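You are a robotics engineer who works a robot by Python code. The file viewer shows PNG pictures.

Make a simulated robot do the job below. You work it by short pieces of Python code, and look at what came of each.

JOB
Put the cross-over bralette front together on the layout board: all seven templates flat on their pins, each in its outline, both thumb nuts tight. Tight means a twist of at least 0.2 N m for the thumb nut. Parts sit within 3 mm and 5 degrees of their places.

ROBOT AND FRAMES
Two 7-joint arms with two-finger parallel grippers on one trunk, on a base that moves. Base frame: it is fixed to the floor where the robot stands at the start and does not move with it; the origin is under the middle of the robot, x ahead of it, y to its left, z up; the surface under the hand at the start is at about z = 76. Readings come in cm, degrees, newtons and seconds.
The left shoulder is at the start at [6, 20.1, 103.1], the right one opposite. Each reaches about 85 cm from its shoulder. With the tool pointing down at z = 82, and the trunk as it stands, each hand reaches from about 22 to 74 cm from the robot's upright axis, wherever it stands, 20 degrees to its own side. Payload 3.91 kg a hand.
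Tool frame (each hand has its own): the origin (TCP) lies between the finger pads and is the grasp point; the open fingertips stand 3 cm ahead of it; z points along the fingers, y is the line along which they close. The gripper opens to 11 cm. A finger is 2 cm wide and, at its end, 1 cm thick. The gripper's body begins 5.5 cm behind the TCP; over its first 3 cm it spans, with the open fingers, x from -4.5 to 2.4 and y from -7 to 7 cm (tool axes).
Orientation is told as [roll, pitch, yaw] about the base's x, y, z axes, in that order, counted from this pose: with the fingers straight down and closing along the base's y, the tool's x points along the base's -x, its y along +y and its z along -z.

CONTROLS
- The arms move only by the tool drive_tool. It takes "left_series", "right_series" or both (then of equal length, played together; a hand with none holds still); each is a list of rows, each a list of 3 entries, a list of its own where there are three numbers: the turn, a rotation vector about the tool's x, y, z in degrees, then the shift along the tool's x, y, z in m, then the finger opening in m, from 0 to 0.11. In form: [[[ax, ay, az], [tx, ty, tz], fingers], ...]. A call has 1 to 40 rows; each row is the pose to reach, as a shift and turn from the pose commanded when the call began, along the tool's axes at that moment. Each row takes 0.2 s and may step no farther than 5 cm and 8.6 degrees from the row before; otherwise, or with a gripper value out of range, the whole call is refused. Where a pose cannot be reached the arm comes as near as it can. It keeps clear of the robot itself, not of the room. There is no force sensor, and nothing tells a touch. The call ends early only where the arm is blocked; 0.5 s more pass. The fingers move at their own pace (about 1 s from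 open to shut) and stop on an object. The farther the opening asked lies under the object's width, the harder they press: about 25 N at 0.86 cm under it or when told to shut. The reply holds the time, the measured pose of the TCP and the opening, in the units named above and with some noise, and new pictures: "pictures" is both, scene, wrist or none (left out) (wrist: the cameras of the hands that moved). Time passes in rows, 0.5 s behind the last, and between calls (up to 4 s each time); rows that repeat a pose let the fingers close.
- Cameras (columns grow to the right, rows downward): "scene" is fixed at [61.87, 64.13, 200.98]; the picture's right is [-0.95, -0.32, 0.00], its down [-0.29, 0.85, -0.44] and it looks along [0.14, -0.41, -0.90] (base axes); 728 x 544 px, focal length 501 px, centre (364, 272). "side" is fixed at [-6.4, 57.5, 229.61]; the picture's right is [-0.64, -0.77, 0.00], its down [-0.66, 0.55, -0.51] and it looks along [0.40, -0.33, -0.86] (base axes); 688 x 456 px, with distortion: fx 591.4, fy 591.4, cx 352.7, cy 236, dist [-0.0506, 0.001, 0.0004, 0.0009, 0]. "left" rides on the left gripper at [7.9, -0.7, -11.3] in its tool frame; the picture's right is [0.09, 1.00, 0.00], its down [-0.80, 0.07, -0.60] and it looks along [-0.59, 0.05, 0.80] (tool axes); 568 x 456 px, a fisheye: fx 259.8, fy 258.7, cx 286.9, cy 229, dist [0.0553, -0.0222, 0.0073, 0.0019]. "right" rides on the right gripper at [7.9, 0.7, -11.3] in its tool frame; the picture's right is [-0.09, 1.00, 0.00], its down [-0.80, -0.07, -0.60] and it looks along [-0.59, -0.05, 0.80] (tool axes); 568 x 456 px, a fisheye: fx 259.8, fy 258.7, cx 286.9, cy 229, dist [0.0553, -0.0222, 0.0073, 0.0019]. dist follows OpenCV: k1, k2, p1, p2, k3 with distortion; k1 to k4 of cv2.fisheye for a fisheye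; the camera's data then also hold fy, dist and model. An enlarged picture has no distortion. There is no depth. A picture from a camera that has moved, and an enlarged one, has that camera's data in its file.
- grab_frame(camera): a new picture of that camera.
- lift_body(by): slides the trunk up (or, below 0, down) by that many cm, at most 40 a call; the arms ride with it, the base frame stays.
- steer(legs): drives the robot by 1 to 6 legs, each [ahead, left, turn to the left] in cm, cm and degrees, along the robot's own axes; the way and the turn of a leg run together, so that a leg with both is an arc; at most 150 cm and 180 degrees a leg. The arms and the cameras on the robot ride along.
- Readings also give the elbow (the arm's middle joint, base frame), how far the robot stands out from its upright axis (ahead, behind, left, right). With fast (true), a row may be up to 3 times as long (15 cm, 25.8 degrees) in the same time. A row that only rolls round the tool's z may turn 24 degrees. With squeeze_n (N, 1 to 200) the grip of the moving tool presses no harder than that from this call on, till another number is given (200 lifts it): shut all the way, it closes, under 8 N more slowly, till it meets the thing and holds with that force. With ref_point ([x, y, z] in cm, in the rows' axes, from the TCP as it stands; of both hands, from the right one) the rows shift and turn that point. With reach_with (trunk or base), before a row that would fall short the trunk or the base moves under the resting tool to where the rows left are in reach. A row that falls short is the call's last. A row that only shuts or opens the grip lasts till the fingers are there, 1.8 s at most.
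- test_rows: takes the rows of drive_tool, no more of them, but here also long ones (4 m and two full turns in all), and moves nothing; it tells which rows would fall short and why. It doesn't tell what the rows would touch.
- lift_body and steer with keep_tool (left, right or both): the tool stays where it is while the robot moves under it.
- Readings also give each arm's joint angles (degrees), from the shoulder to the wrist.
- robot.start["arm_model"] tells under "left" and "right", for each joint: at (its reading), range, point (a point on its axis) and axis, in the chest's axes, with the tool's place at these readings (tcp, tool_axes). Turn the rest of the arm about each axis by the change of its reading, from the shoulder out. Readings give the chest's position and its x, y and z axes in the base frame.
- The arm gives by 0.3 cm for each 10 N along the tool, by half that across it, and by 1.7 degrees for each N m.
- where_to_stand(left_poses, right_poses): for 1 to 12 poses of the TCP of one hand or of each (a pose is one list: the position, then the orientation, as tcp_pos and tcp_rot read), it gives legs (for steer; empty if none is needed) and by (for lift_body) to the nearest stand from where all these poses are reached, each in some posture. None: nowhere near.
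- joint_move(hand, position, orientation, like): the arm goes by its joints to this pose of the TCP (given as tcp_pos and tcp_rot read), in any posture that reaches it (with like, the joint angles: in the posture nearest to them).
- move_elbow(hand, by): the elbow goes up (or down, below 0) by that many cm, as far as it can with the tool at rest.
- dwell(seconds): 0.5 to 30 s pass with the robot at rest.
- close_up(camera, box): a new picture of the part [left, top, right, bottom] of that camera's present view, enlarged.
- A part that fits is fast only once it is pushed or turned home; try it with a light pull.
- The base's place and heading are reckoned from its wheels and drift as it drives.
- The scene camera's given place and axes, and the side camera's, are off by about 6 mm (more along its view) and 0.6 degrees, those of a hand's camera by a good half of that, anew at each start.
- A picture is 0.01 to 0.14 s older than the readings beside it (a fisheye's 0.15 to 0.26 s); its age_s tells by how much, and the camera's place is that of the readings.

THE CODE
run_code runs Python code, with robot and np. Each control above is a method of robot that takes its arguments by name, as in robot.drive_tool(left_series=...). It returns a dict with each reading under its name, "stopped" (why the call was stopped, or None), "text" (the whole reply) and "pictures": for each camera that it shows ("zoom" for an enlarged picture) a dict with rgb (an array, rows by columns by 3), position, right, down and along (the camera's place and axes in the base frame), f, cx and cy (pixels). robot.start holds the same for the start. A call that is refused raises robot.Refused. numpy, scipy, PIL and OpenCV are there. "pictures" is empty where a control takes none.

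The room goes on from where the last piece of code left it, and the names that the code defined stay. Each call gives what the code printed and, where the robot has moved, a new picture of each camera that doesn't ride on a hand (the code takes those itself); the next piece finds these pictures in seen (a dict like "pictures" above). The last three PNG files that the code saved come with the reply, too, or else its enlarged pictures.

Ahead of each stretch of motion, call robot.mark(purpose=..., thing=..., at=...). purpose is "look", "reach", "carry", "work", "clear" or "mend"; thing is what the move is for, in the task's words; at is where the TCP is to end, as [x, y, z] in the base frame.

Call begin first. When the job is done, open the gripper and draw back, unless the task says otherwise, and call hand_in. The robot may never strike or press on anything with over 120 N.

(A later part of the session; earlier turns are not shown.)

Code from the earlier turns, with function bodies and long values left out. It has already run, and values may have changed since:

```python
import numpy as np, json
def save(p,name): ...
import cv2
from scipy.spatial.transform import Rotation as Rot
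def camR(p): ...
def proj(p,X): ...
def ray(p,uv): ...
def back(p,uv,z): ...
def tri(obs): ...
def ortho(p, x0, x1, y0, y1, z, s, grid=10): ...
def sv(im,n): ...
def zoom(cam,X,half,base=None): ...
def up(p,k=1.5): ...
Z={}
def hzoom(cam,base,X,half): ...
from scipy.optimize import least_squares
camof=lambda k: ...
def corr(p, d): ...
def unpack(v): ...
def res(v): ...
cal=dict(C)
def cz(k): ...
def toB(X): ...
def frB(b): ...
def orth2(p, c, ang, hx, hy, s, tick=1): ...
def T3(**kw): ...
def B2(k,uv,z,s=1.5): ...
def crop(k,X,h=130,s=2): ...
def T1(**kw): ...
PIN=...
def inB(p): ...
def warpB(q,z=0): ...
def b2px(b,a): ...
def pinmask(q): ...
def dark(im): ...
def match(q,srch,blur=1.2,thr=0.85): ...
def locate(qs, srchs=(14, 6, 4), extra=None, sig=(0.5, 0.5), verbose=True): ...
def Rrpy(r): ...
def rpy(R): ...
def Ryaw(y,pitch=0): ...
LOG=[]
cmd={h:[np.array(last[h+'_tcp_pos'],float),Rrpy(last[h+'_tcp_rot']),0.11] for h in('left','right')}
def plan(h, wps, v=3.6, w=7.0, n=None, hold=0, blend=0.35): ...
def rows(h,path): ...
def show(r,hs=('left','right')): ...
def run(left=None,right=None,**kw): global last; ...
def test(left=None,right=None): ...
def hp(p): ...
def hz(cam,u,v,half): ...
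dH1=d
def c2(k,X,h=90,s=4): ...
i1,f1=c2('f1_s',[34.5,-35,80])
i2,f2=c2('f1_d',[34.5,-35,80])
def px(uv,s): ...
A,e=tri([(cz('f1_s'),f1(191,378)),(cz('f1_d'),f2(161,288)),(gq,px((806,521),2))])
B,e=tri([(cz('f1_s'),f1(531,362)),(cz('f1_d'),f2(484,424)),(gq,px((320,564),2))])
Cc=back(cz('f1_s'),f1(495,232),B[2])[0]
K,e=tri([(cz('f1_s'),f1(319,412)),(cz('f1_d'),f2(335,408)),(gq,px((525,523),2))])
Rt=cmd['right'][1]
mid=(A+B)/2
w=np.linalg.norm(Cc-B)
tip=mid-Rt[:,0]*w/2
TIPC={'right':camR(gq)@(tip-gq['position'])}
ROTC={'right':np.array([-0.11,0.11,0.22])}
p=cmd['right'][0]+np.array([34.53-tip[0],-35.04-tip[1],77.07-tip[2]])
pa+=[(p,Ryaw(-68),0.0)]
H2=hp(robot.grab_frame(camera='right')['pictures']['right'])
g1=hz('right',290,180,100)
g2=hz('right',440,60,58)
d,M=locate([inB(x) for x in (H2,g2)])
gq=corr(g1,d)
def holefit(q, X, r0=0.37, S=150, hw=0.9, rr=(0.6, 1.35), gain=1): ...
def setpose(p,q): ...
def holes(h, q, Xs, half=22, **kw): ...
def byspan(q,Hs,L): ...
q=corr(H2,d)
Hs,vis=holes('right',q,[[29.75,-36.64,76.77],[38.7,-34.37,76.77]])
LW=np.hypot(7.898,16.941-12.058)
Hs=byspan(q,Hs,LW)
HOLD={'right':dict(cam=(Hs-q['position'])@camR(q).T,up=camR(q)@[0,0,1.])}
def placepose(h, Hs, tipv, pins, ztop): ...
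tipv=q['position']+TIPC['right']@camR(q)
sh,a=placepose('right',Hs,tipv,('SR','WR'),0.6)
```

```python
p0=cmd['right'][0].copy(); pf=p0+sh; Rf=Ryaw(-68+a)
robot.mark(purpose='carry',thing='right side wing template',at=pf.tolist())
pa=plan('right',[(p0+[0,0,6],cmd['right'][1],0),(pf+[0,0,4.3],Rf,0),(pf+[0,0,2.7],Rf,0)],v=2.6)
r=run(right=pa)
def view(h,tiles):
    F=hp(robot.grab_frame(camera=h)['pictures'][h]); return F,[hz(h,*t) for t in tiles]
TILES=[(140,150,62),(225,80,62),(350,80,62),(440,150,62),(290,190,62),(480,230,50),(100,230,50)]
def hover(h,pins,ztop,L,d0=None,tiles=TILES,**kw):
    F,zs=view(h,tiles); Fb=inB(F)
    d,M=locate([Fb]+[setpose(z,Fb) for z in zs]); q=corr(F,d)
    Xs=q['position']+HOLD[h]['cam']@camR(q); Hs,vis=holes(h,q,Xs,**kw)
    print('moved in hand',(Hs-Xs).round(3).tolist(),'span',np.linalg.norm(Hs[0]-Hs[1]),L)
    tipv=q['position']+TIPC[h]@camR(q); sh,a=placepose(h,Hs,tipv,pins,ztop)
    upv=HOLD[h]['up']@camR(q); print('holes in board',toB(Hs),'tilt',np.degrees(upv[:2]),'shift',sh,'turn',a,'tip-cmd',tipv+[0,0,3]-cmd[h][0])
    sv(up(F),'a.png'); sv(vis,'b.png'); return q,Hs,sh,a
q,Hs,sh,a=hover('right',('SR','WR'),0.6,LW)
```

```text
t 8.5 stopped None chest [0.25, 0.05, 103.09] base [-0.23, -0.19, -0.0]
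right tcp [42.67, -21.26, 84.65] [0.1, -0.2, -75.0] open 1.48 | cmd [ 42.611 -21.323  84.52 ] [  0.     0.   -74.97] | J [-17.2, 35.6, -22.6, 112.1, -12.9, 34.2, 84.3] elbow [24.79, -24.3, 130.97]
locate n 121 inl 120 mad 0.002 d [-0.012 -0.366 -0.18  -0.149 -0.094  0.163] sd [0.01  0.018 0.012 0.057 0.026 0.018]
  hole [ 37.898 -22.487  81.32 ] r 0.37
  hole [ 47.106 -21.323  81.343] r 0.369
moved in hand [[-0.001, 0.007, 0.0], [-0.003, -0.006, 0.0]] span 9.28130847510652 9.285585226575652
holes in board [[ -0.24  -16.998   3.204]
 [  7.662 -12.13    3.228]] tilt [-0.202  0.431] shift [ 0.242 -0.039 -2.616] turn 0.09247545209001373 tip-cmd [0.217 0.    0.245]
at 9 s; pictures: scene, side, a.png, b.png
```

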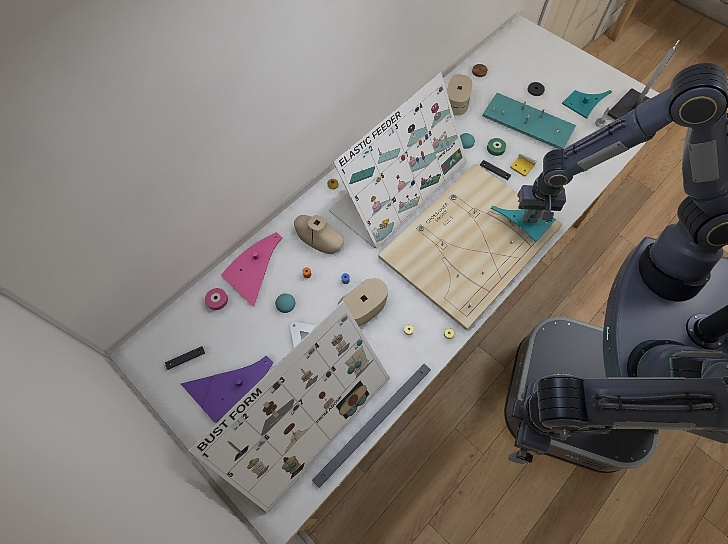

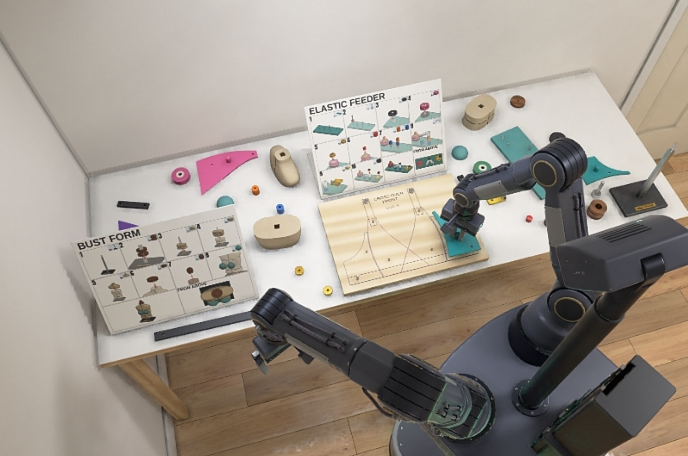

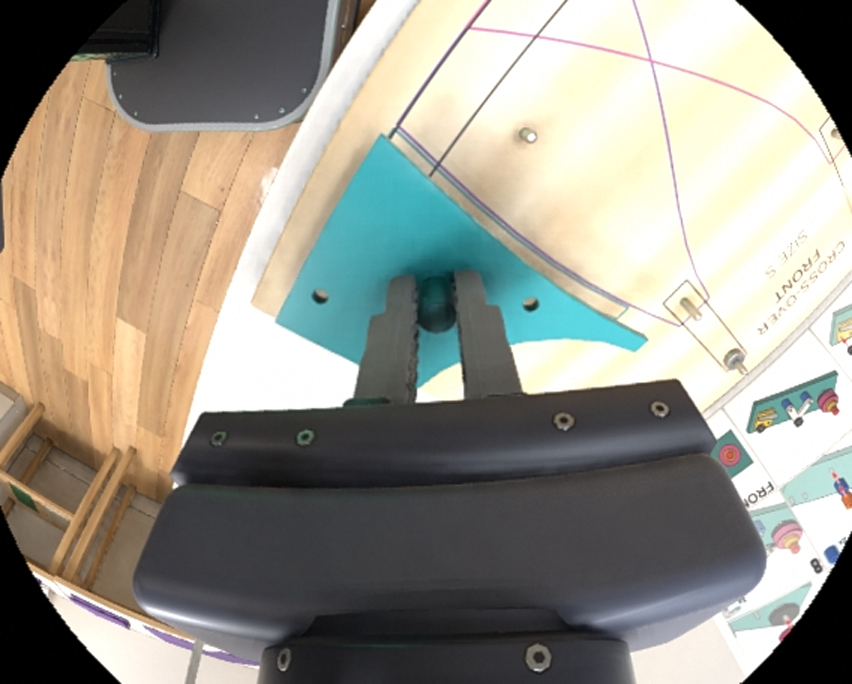

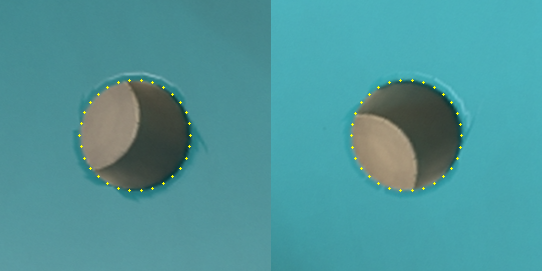

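```python
def corrected(h,q,Hs,pins,ztop,level=True):
    # commanded pose that seats the held part, from the present hand picture
    upv=HOLD[h]['up']@camR(q); ax=np.cross(upv,[0,0,1.]); Rl=Rot.from_rotvec(ax if level else 0*ax).as_matrix()
    tcp=q['position']+TIPC[h]@camR(q)-3*cmd[h][1][:,2]
    H2_=tcp+(Hs-tcp)@Rl.T; sh,a=placepose(h,H2_,tcp,pins,ztop)
    return cmd[h][0]+sh,Rot.from_euler('z',a,degrees=True).as_matrix()@Rl@cmd[h][1]
pf,Rf=corrected('right',q,Hs,('SR','WR'),0.6); print(pf,rpy(Rf))
r=run(right=[(pf+[0,0,2.52],Rf,0),(pf+[0,0,2.42],Rf,0)])
q,Hs,sh,a=hover('right',('SR','WR'),0.6,LW)
```

```text
[ 42.865 -21.388  81.907] [ -0.083   0.469 -74.878]
t 9.3 stopped None chest [0.25, 0.05, 103.09] base [-0.23, -0.19, -0.0]
right tcp [42.8, -21.52, 84.41] [0.0, 0.4, -74.9] open 1.48 | cmd [ 42.865 -21.388  84.327] [ -0.083   0.469 -74.878] | J [-16.2, 36.1, -22.0, 111.4, -12.4, 34.5, 83.4] elbow [25.07, -24.48, 130.75]
locate n 133 inl 133 mad 0.0024 d [-0.068 -0.275 -0.202 -0.167 -0.166  0.059] sd [0.008 0.013 0.01  0.038 0.024 0.016]
  hole [ 38.137 -22.524  81.211] r 0.368
  hole [ 47.346 -21.36   81.201] r 0.369
moved in hand [[-0.0, 0.005, 0.0], [-0.002, -0.006, 0.0]] span 9.281955736283543 9.285585226575652
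holes in board [[ -0.007 -16.933   3.095]
 [  7.896 -12.064   3.086]] tilt [ 0.059 -0.007] shift [ 0.003 -0.002 -2.49 ] turn 0.09110608199543435 tip-cmd [0.203 0.026 0.316]
at 9 s; pictures: scene, side, a.png, b.png
```

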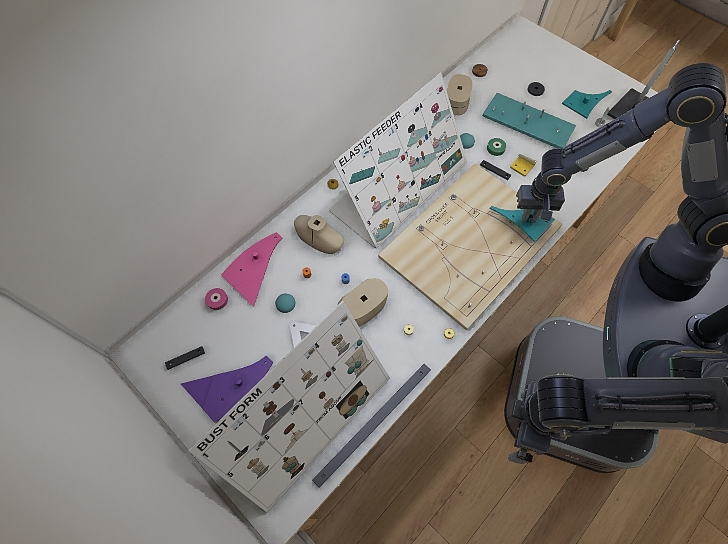

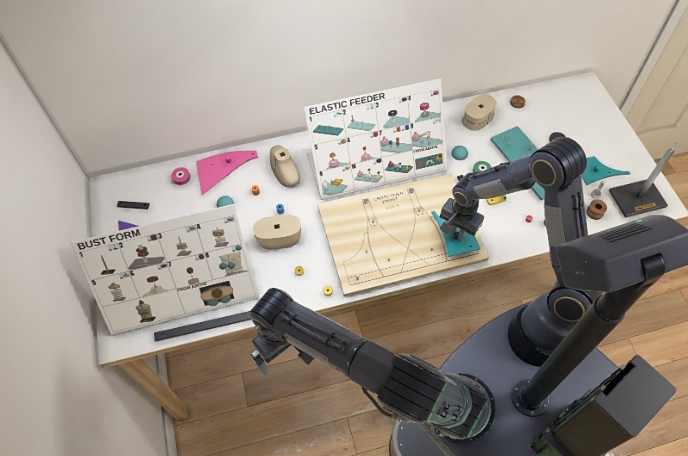

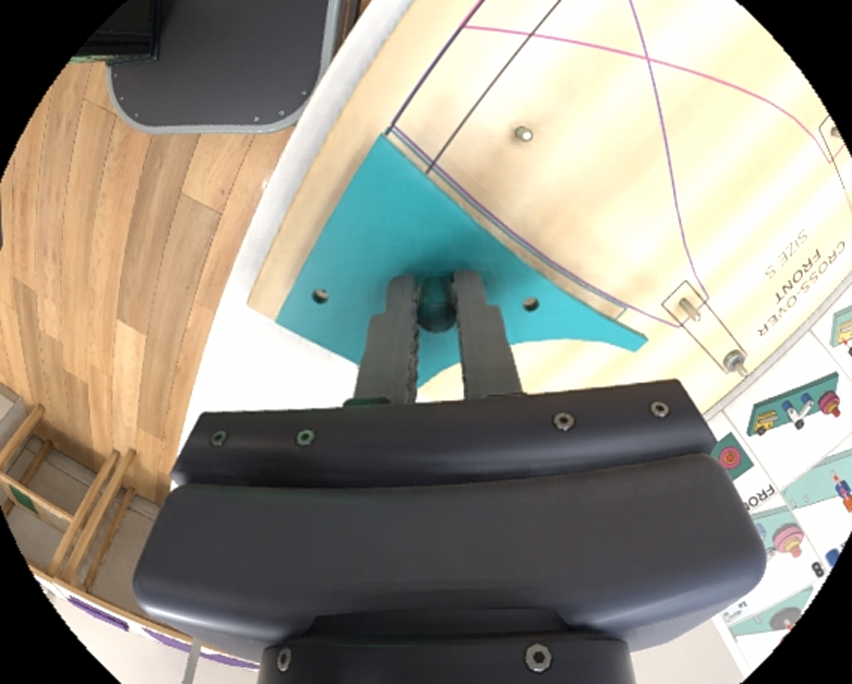

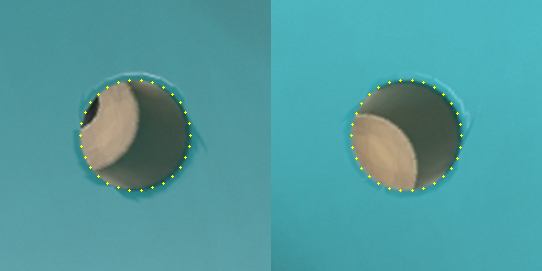

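```python
pf,Rf=corrected('right',q,Hs,('SR','WR'),0.6)
r=run(right=plan('right',[(pf-[0,0,0.12],Rf,0)],v=0.55))
q,Hs,sh,a=hover('right',('SR','WR'),0.6,LW)
```

```text
t 10.8 stopped None chest [0.25, 0.05, 103.09] base [-0.23, -0.19, -0.0]
right tcp [42.84, -21.31, 81.93] [0.0, 0.3, -74.9] open 1.48 | cmd [ 42.865 -21.39   81.717] [ -0.028   0.446 -74.786] | J [-14.7, 39.9, -21.7, 111.3, -12.0, 30.5, 83.1] elbow [27.07, -23.64, 129.18]
locate n 75 inl 75 mad 0.0019 d [-0.032 -0.116 -0.396 -0.327 -0.095  0.112] sd [0.011 0.03  0.013 0.078 0.034 0.033]
  hole [ 38.234 -22.488  78.972] r 0.368
  hole [ 47.443 -21.324  78.962] r 0.366
moved in hand [[0.001, 0.008, 0.0], [-0.001, -0.01, 0.0]] span 9.281704632546896 9.285585226575652
holes in board [[  0.067 -16.86    0.856]
 [  7.969 -11.992   0.847]] tilt [0.052 0.058] shift [-0.094 -0.038 -0.251] turn 0.08972133488691725 tip-cmd [0.299 0.065 0.686]
at 11 s; pictures: scene, side, a.png, b.png
```

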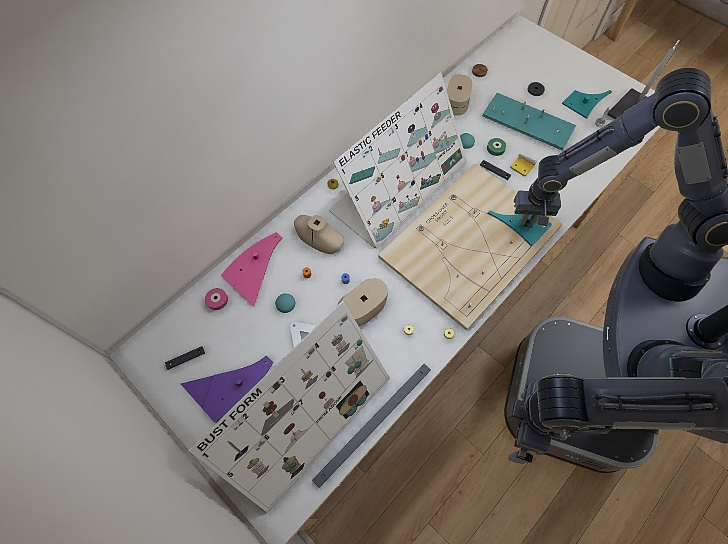

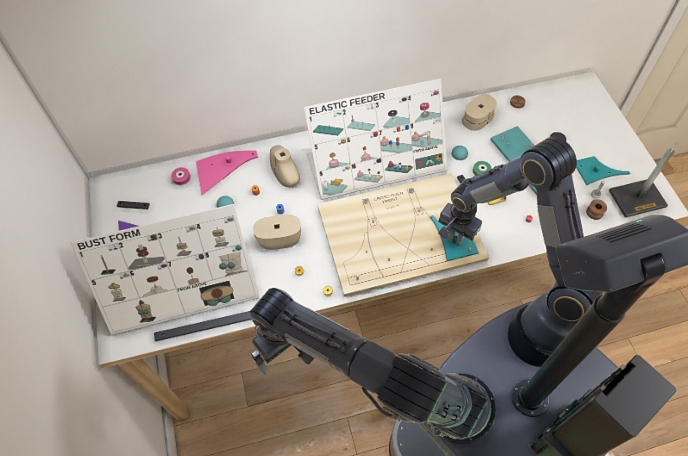

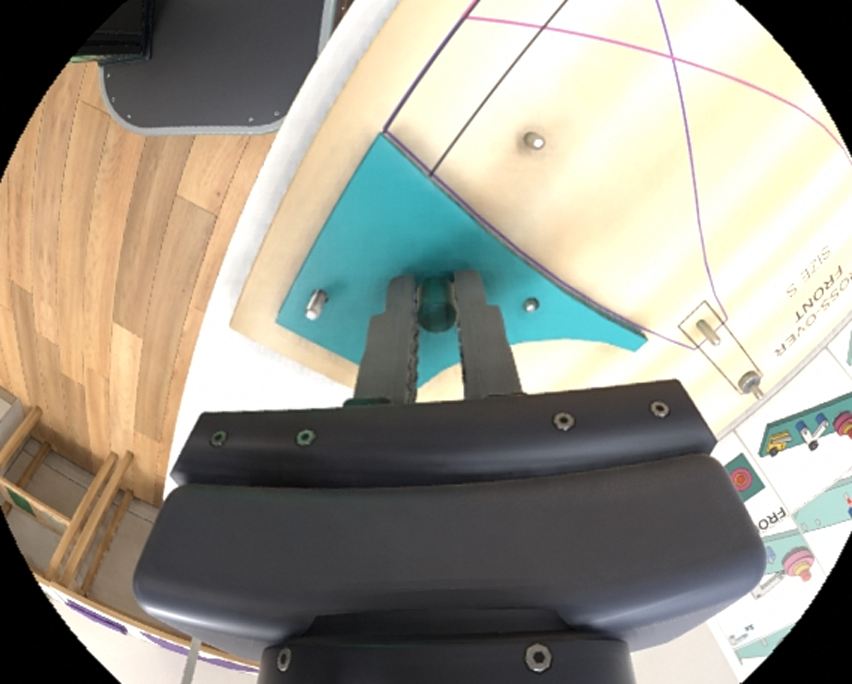

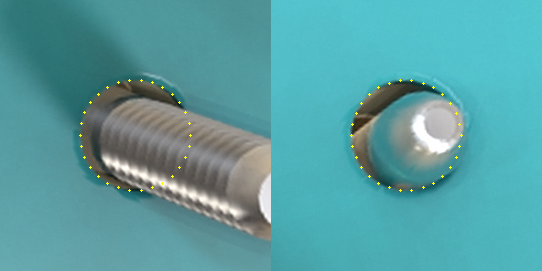

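```python
F=robot.grab_frame(camera='right'); print(F['text'],F['pictures']['right']['position'],F['pictures']['right']['age_s'])
q,Hs,sh,a=hover('right',('SR','WR'),0.6,LW)
Z['t']=zoom('scene',frB([3,-14,0]),61); save(Z['t'],'c.png')
```

```text
taken [ 41.68 -13.88  93.29] 0.244
locate n 48 inl 48 mad 0.0007 d [-0.059 -0.065 -0.373 -0.178 -0.013  0.101] sd [0.023 0.049 0.024 0.151 0.068 0.036]
  hole [ 38.232 -22.513  78.956] r 0.37
  hole [ 47.441 -21.337  78.955] r 0.366
moved in hand [[-0.001, 0.005, 0.0], [-0.001, -0.01, 0.0]] span 9.283789680396188 9.285585226575652
holes in board [[  0.075 -16.884   0.841]
 [  7.973 -12.005   0.84 ]] tilt [ 0.02  -0.099] shift [-0.091 -0.019 -0.24 ] turn 0.02083525728497193 tip-cmd [0.297 0.046 0.677]
at 11 s; pictures: a.png, b.png, c.png
```

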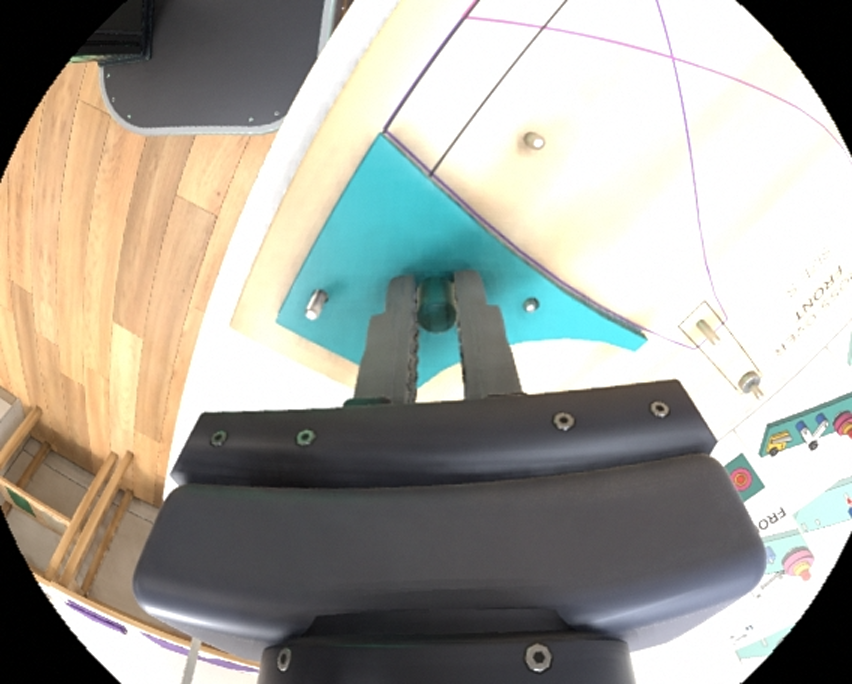

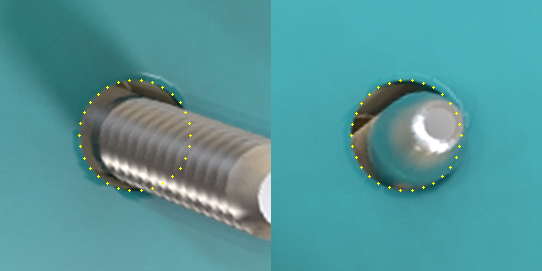

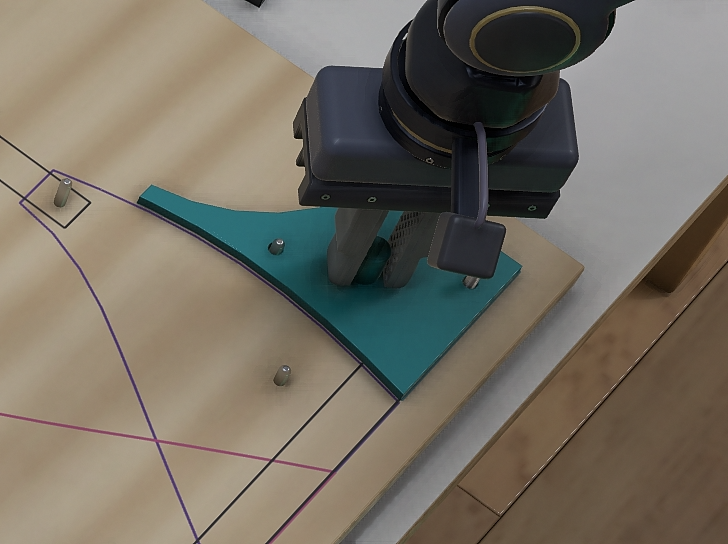

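```python
Z['t2']=zoom('side',frB([3,-14,0]),57)
def fixB(cam,p): return inB(corr(p,cal[cam]))
def boardview(cam,p,c,z,hx,hy,s=50,marks=()):
    q=fixB(cam,p); im,f=orth2(q,[c[0],c[1],z],0,hx,hy,s)
    for m in marks: cv2.circle(im,(int(round((hy-(m[1]-c[1]))*s)),int(round((hx-(m[0]-c[0]))*s))),2,(255,255,0),-1)
    return im
mk=[(14.47,-10.9),(14.45,-9.92),(-1.26,-9.7),(-1.26,-19.45),(6.47,-19.45),(7.898,-12.058)]
sv(np.hstack([boardview('scene',Z['t'],(6.5,-14),.6,9,6.5,50,mk),boardview('side',Z['t2'],(6.5,-14),.6,9,6.5,50,mk)]),'a.png'); print(Z['t']['age_s'],Z['t2']['age_s'])
```

```text
0.06 0.064
at 11 s; pictures: a.png
```

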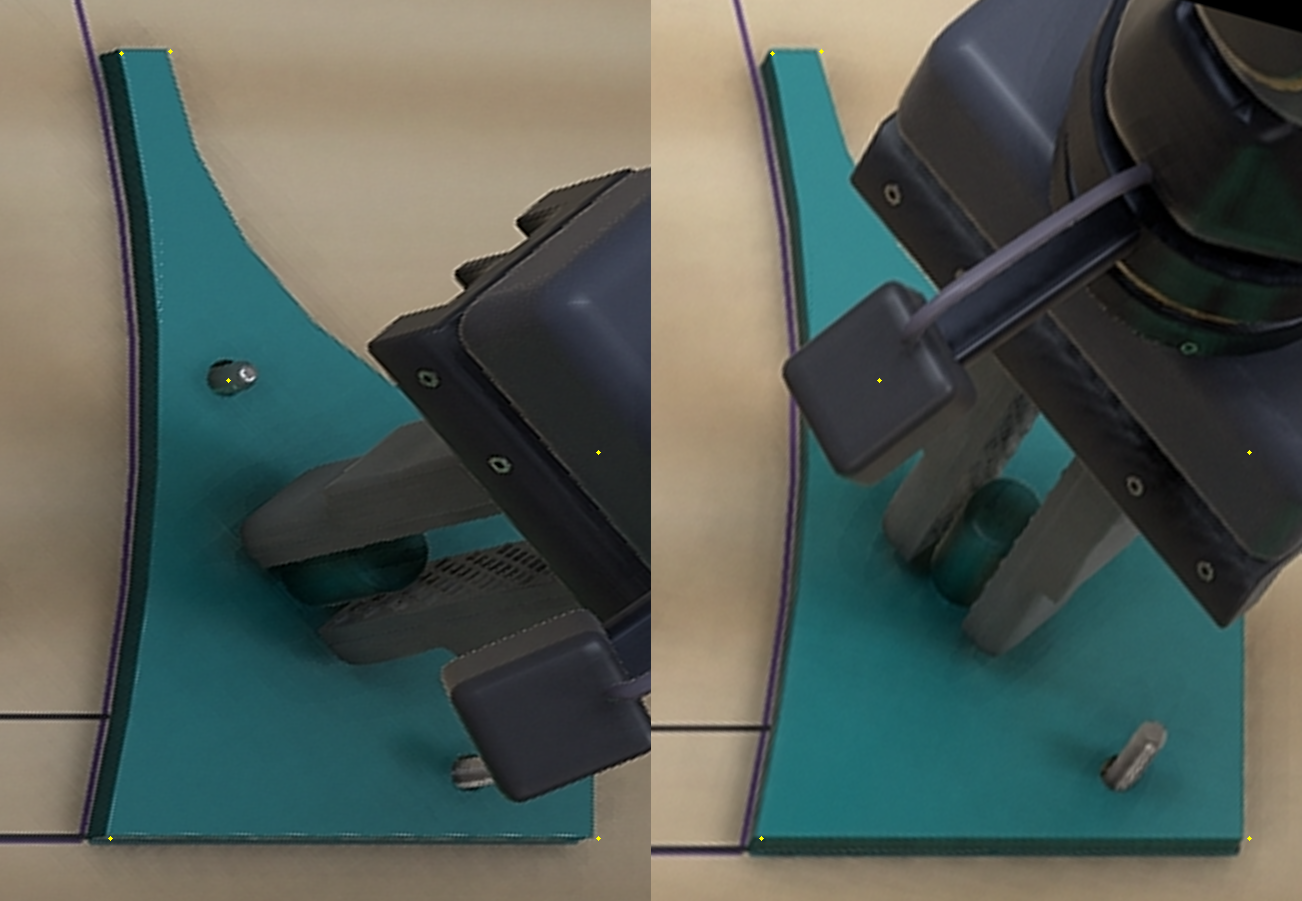

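```python
print(LOG[-1][1]['text'])
Z['w2_s']=zoom('scene',[33,-76,77],61);Z['w2_d']=zoom('side',[30,-76,77],57)
i1,f1=crop('w2_s',[32,-76,77],150,2); i2,f2=crop('w2_d',[32,-76,77],150,2); sv(np.hstack([i1,i2]),'a.png')
for k in('w2_s','w2_d'):
    for X in ([37.7,-74.2,76.716],[30,-79.3,76.716]):
        Y,rr,im=holefit(cz(k),X); print(k,Y,rr)
```

```text
time: 10.8
left_tcp_pos: [38.78, 40.49, 105.28]
left_tcp_rot: [0.0, 0.1, 0.0]
left_opening: 11.02
left_joint angles: [17.8, 6.3, -1.4, 93.1, -19.5, 74.7, -15.0]
left_elbow: [9.47, 32.5, 134.31]
right_tcp_pos: [42.84, -21.31, 81.93]
right_tcp_rot: [0.0, 0.3, -74.9]
right_opening: 1.48
right_joint angles: [-14.7, 39.9, -21.7, 111.3, -12.0, 30.5, 83.1]
right_elbow: [27.07, -23.64, 129.18]
right joints allow a turn about the tool's z of: [150.0, -300.0]
trunk travel left (down, up): [-47.5, 11.5]
robot x, y, heading: [-0.23, -0.19, -0.0]
stands out: [48.9, 28.7, 47.6, 29.1]
chest position: [0.25, 0.05, 103.09]
chest axes: [[1.0, 0.0, -0.0016], [0.0, 1.0, -0.0005], [0.0016, 0.0005, 1.0]]
w2_s [ 37.769 -74.085  76.716] 0.3488961236417433
w2_s [ 30.075 -79.287  76.716] 0.35090124863748057
w2_d [ 37.837 -74.026  76.716] 0.3550961316546688
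w2_d [ 30.143 -79.209  76.716] 0.35277356078939304
at 11 s; pictures: a.png
```

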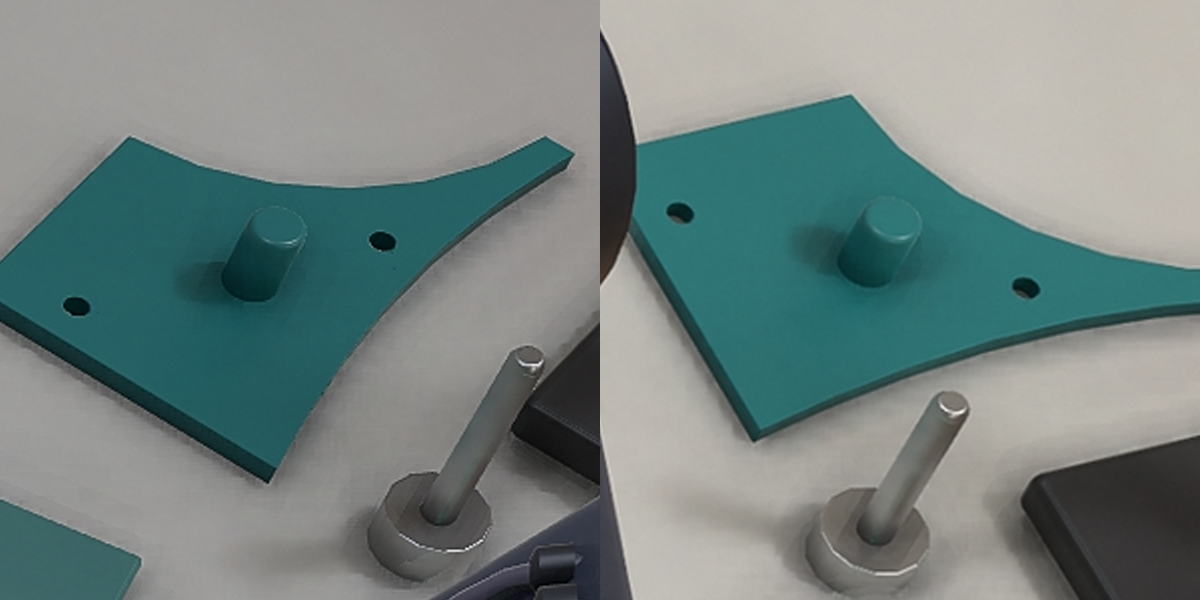

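```python
p0,R0c,_=cmd['right']
robot.mark(purpose='clear',thing='right side wing template',at=(p0+[0,0,5]).tolist())
r=run(right=[(p0,R0c,0.036)])
kn=np.array([33.37,-76.58,0])-[0.4,0,0]
robot.mark(purpose='reach',thing='left side wing template',at=[33.0,-76.6,79.8])
pa=plan('right',[(p0+[0,0,6.5],R0c,.036),(np.array([38.5,-48,91]),Ryaw(-71),.038),(kn+[0.5,2,89.5],Ryaw(-68),.04),(kn+[0,0,83.5],Ryaw(-68),.04)],v=3.8,hold=1)
test(right=pa); r=run(right=pa)
F=hp(robot.grab_frame(camera='right')['pictures']['right']); sv(up(F),'a.png')
```

```text
t 11.5 stopped None chest [0.26, 0.05, 103.08] base [-0.23, -0.19, -0.0]
right tcp [42.83, -21.43, 81.79] [0.0, 0.3, -74.9] open 3.59 | cmd [ 42.865 -21.39   81.717] [ -0.028   0.446 -74.786] | J [-14.7, 40.0, -21.7, 111.3, -12.0, 30.5, 83.1] elbow [27.07, -23.64, 129.18]
21 every row is in reach
t 16.8 stopped None chest [0.07, -0.11, 103.07] base [-0.23, -0.19, -0.0]
right tcp [33.07, -76.69, 83.47] [0.1, 0.2, -67.8] open 3.88 | cmd [ 32.97 -76.58  83.5 ] [  0.   0. -68.] | J [57.7, 56.7, -19.5, 31.5, 8.6, 74.8, 0.9] elbow [20.7, -48.74, 112.55]
at 17 s; pictures: scene, side, a.png
```

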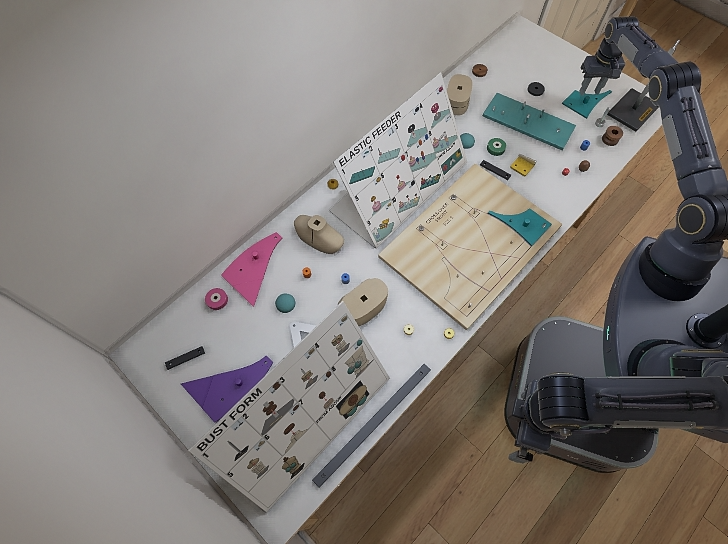

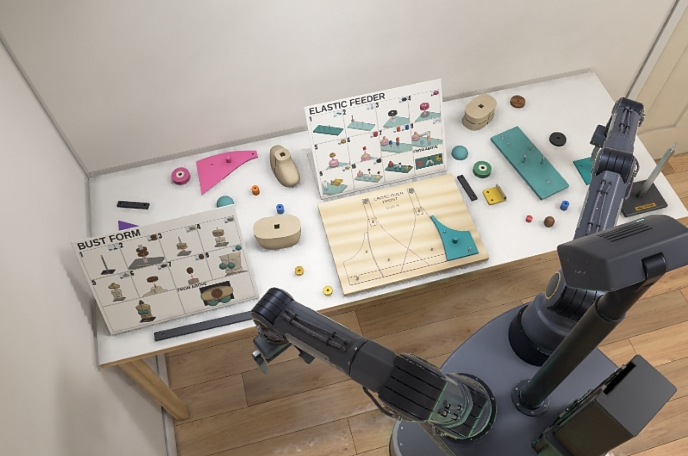

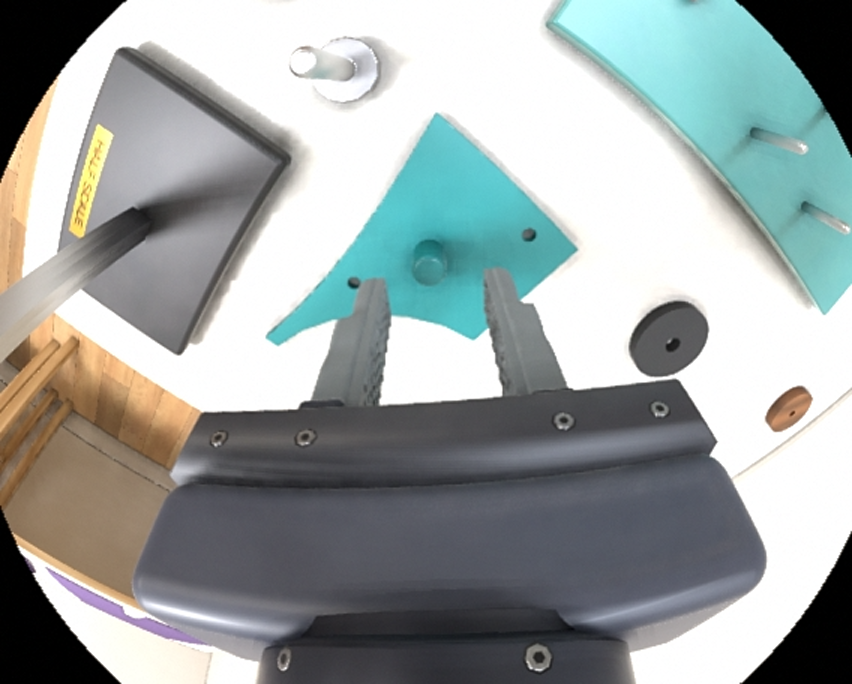

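```python
ROTC['right']=np.array([-0.14,0.0,0.18]); POSC={'right':np.array([0.05,-0.2,-0.12])}
def free(h):
    F=hp(robot.grab_frame(camera=h)['pictures'][h]); return corr(F,np.r_[POSC[h],ROTC[h]])
def tipof(h,q): return q['position']+TIPC[h]@camR(q)
q=free('right')
Hs,vis=holes('right',q,back(q,[px((529,235),1.5),px((354,283),1.5)],76.716)); Hs=byspan(q,Hs,LW); sv(vis,'a.png'); print(Hs)
u=(Hs[1]-Hs[0])/LW; n_=np.array([-u[1],u[0],0]); K=Hs[0]+5.02*u-0.40*n_
print('knob',K,back(q,px((430,267),1.5),K[2]+2),'tip',tipof('right',q))
dl=K+[0,0,0.4]-tipof('right',q); print(dl)
assert np.linalg.norm(dl[:2])<0.8 and 3<-dl[2]<4.3
p=cmd['right'][0]+dl; Rg=cmd['right'][1]
r=run(right=plan('right',[(p+[0,0,2],Rg,.036),(p,Rg,.03)],v=1.5)+[(p,Rg,0.0)])
def inhand(h,Hs_prev_cam,L,**kw):
    q=free(h); Xs=q['position']+Hs_prev_cam@camR(q); Hs,vis=holes(h,q,Xs,**kw); print('span',np.linalg.norm(Hs[0]-Hs[1])); Hs=byspan(q,Hs,L)
    HOLD[h]=dict(cam=(Hs-q['position'])@camR(q).T,up=camR(q)@[0,0,1.]); print('holes',Hs,'tip',tipof(h,q))
    sv(up(q),'a.png'); sv(vis,'b.png'); return q,Hs
q,Hs=inhand('right',(Hs-dl-q['position'])@camR(q).T,LW)
```

```text
hole [ 37.446 -74.094  76.716] r 0.368
  hole [ 29.73  -79.297  76.716] r 0.366
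[[ 37.431 -74.082  76.758]
 [ 29.732 -79.274  76.758]]
knob [ 33.045 -76.557  76.758] [[ 33.009 -76.377  78.758]] tip [ 33.331 -76.64   80.67 ]
[-0.286  0.083 -3.512]
t 18.7 stopped None chest [0.08, -0.1, 103.07] base [-0.23, -0.19, -0.0]
right tcp [32.69, -76.59, 80.09] [0.3, 0.0, -67.7] open 1.48 | cmd [ 32.684 -76.497  79.988] [  0.   0. -68.] | J [58.5, 59.0, -19.0, 33.1, 9.0, 70.7, 0.3] elbow [21.16, -49.06, 110.82]
  hole [ 37.469 -74.015  76.813] r 0.362
  hole [ 29.873 -79.146  76.795] r 0.36
span 9.166553055785457
holes [[ 37.56  -74.08   76.625]
 [ 29.866 -79.278  76.606]] tip [ 33.097 -76.469  77.202]
at 19 s; pictures: scene, side, a.png, b.png
```

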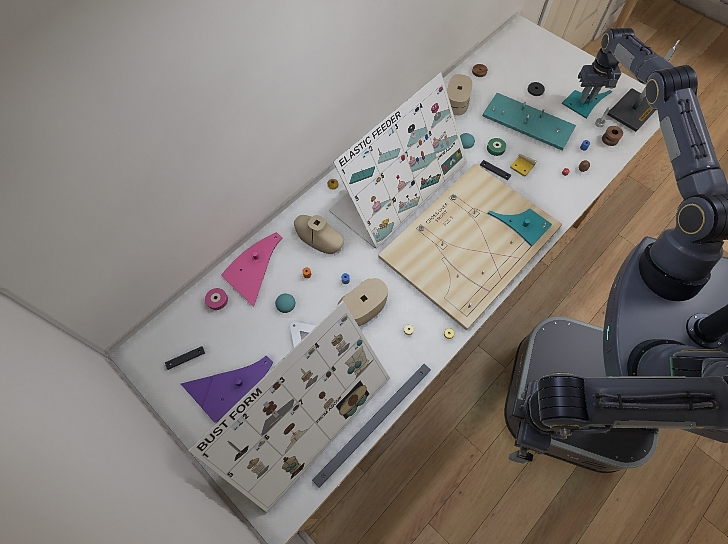

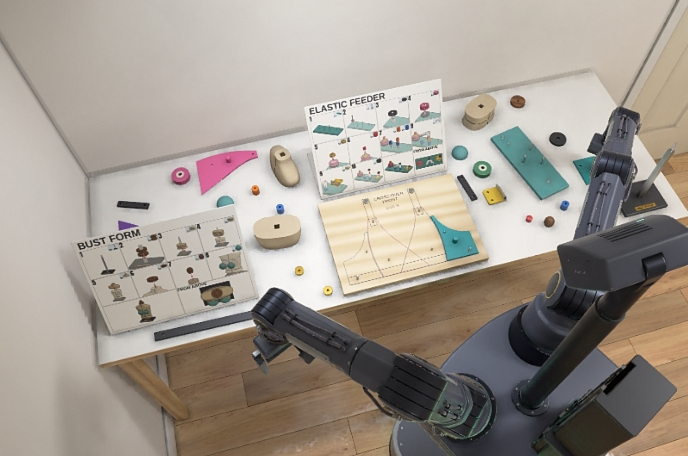

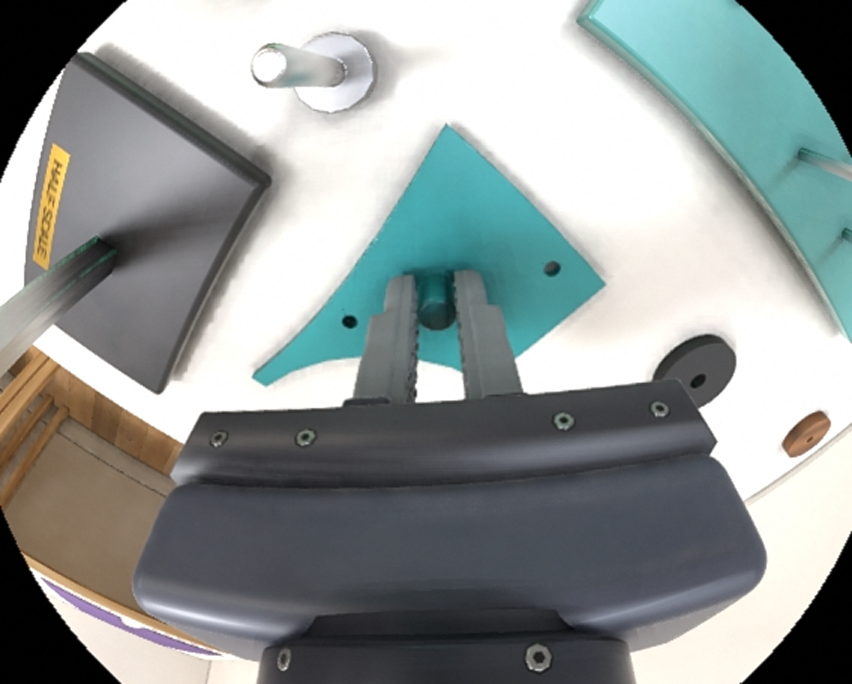

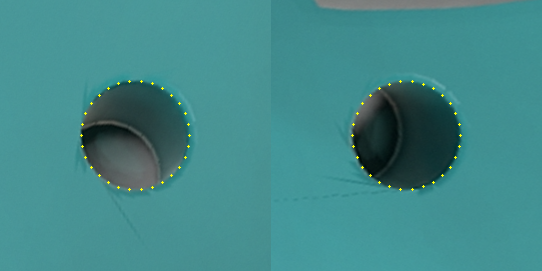

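```python
sh,a=placepose('right',Hs,tipof('right',q),('SL','WL'),0.6); print(sh,a)
p0,R0c,_=cmd['right']; pf=p0+sh+[0.15,0,0]; Rf=Ryaw(-68+a); print(pf)
robot.mark(purpose='carry',thing='left side wing template',at=pf.tolist())
pa=plan('right',[(p0+[0,0,9.5],R0c,0),(np.array([41.5,-42,90.]),Ryaw(-68+a*.45),0),(pf+[-0.5,-2,6],Rf,0),(pf+[0,0,2.75],Rf,0)],v=3.8,hold=1)
test(right=pa); r=run(right=pa)
q,Hs,sh,a=hover('right',('SL','WL'),0.6,LW)
```

```text
[21.43  80.312  2.1  ] 89.7975740577615
[54.264  3.814 82.088]
28 every row is in reach
t 25.2 stopped None chest [0.23, 0.16, 103.06] base [-0.23, -0.19, -0.0]
right tcp [54.4, 3.86, 84.96] [0.1, -0.1, 21.8] open 1.48 | cmd [54.264  3.814 84.838] [ 0.     0.    21.798] | J [-24.7, 63.5, 2.1, 68.6, -23.3, 59.0, 18.0] elbow [33.11, -13.64, 121.56]
locate n 206 inl 192 mad 0.0061 d [ 0.097  0.047 -0.034 -0.134 -0.062  0.143] sd [0.01  0.016 0.01  0.038 0.026 0.02 ]
  hole [52.14   8.527 81.608] r 0.361
  hole [57.268  0.795 81.62 ] r 0.368
moved in hand [[-0.006, -0.012, 0.0], [-0.011, -0.007, 0.0]] span 9.278829997430023 9.285585226575652
holes in board [[-0.101 17.13   3.492]
 [ 7.767 12.21   3.504]] tilt [-0.197  0.096] shift [ 0.038 -0.204 -2.898] turn 0.2913111636520682 tip-cmd [0.231 0.244 0.363]
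at 25 s; pictures: scene, side, a.png, b.png
```

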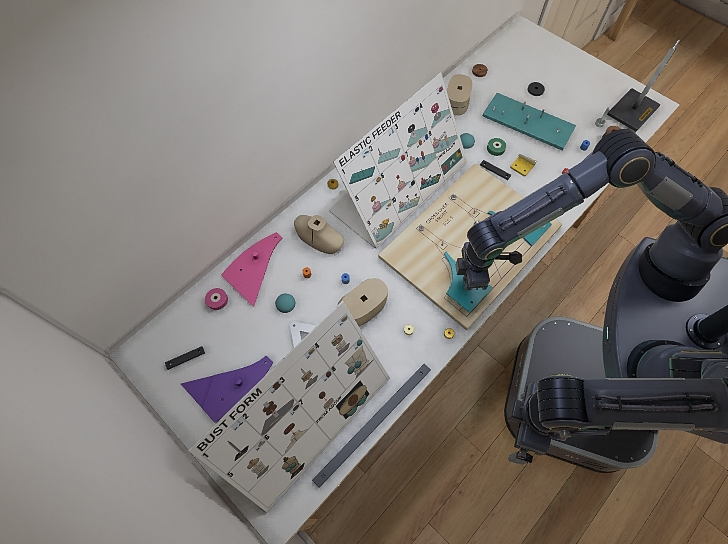

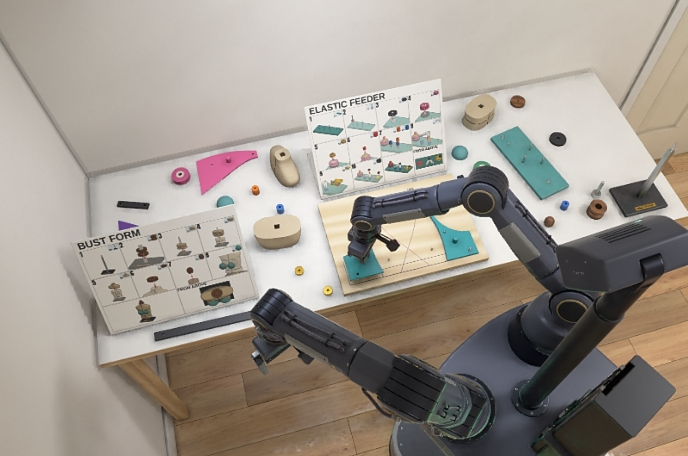

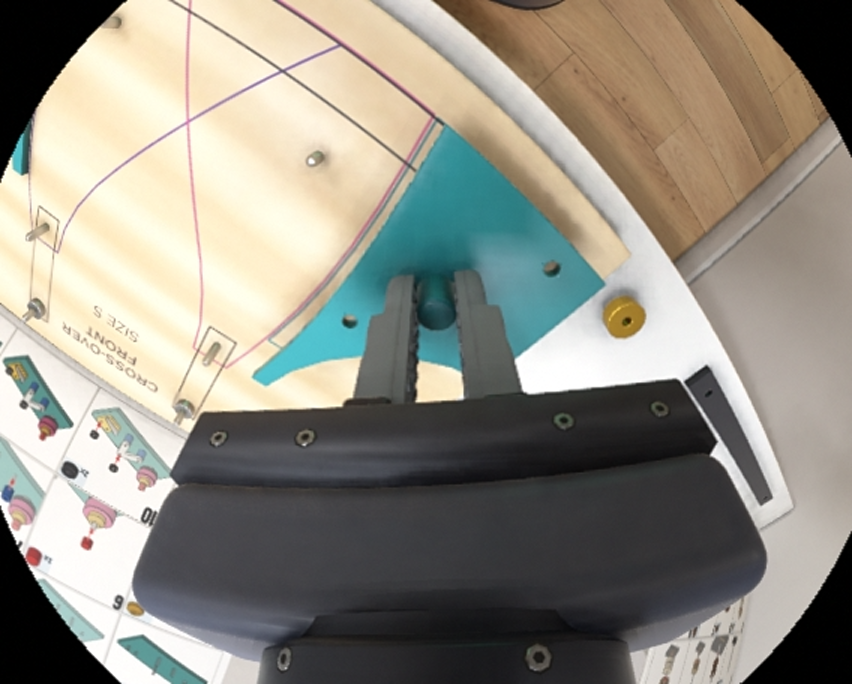

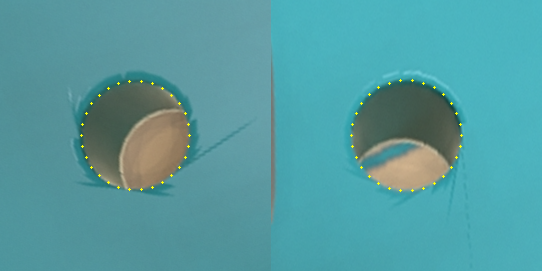

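```python
def seatpath(h,pf,Rf,clear,over=0.12,step=0.5,g=0,hold=1):
    h0=cmd[h][0][2]-pf[2]; hs=[h0-(h0-clear)*0.4,clear+(h0-clear)*0.15,clear-0.15]
    n=int(np.ceil((hs[-1]+over)/step)); hs+=list(np.linspace(hs[-1],-over,n+1)[1:]); hs+=[-over]*hold
    return [(pf+[0,0,z],Rf,g) for z in hs]
pf,Rf=corrected('right',q,Hs,('SL','WL'),0.6)
r=run(right=seatpath('right',pf,Rf,2.3))
q,Hs,sh,a=hover('right',('SL','WL'),0.6,LW)
```

```text
t 27.2 stopped None chest [0.06, 0.12, 102.99] base [-0.24, -0.19, -0.0]
right tcp [54.1, 3.71, 82.69] [-0.7, -0.1, 22.0] open 1.5 | cmd [54.315  3.604 81.82 ] [ 0.162  0.147 22.089] | J [-24.5, 65.7, 1.2, 69.1, -24.0, 56.4, 18.3] elbow [34.01, -12.93, 120.4]
locate n 138 inl 129 mad 0.004 d [-0.099  0.    -0.018 -0.489  0.056  0.308] sd [0.012 0.026 0.013 0.057 0.032 0.035]
  hole [52.241  8.237 79.476] r 0.363
  hole [57.252  0.3   79.601] r 0.375
moved in hand [[0.207, 0.04, 0.0], [0.057, -0.179, 0.0]] span 9.387677439654246 9.285585226575652
holes in board [[ 0.111 16.907  1.36 ]
 [ 7.956 11.753  1.486]] tilt [-0.836  0.509] shift [ 0.008  0.18  -0.823] turn 1.5783533182874123 tip-cmd [0.077 0.125 1.308]
at 27 s; pictures: scene, side, a.png, b.png
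```

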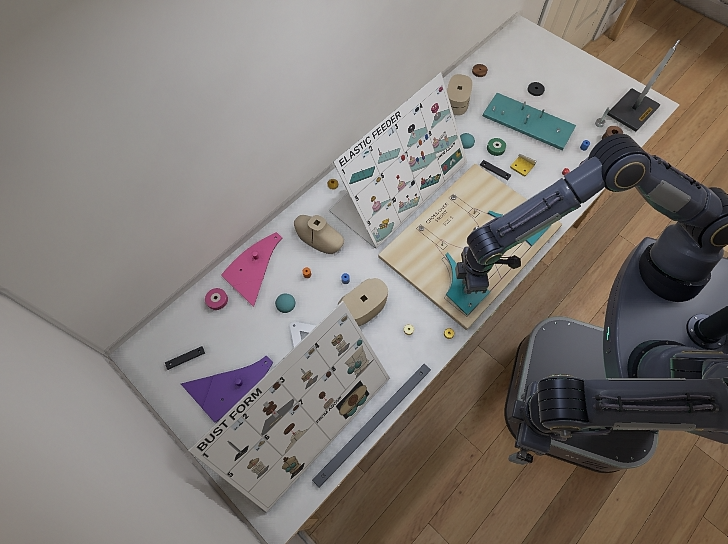

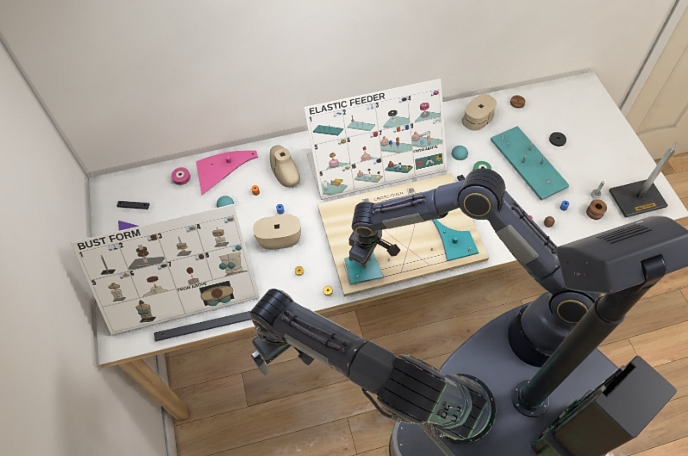

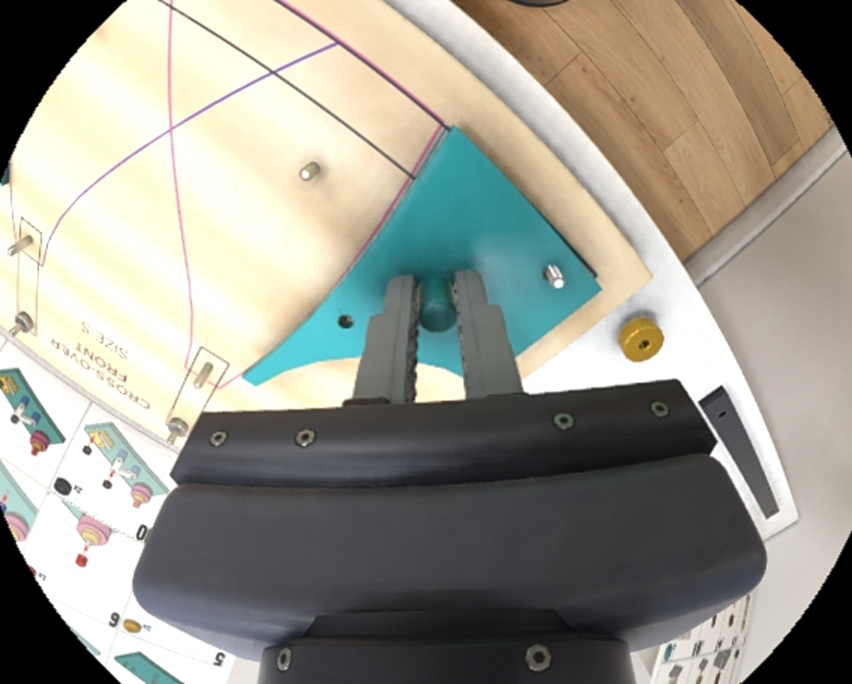

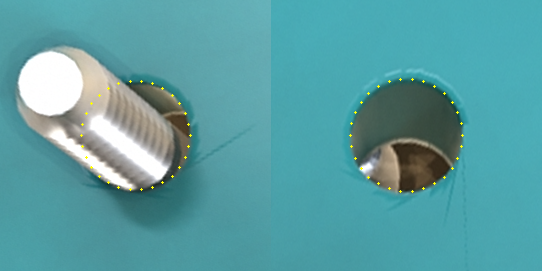

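```python
def tile(h,q,uv,half=16):
    z=setpose(hz(h,uv[0],uv[1],half),q); return z
pts=[px(p,1.5) for p in [(453,125),(600,287),(248,381),(345,321)]]
ts_=[tile('right',q,p) for p in pts]
sv(np.vstack([np.hstack([up(t,1) for t in ts_[:2]]),np.hstack([up(t,1) for t in ts_[2:]])]),'a.png')
Z['t']=zoom('scene',frB([5,14,0]),61);Z['t2']=zoom('side',frB([5,14,0]),57)
mk=[(14.45,10.9),(14.45,9.92),(-1.26,9.7),(-1.26,19.45),(6.47,19.45),(7.898,12.058)]
sv(np.hstack([boardview('scene',Z['t'],(6.5,14),1.5,9,6.5,50,mk),boardview('side',Z['t2'],(6.5,14),1.5,9,6.5,50,mk)]),'b.png')
```

```text
at 27 s; pictures: a.png, b.png
```

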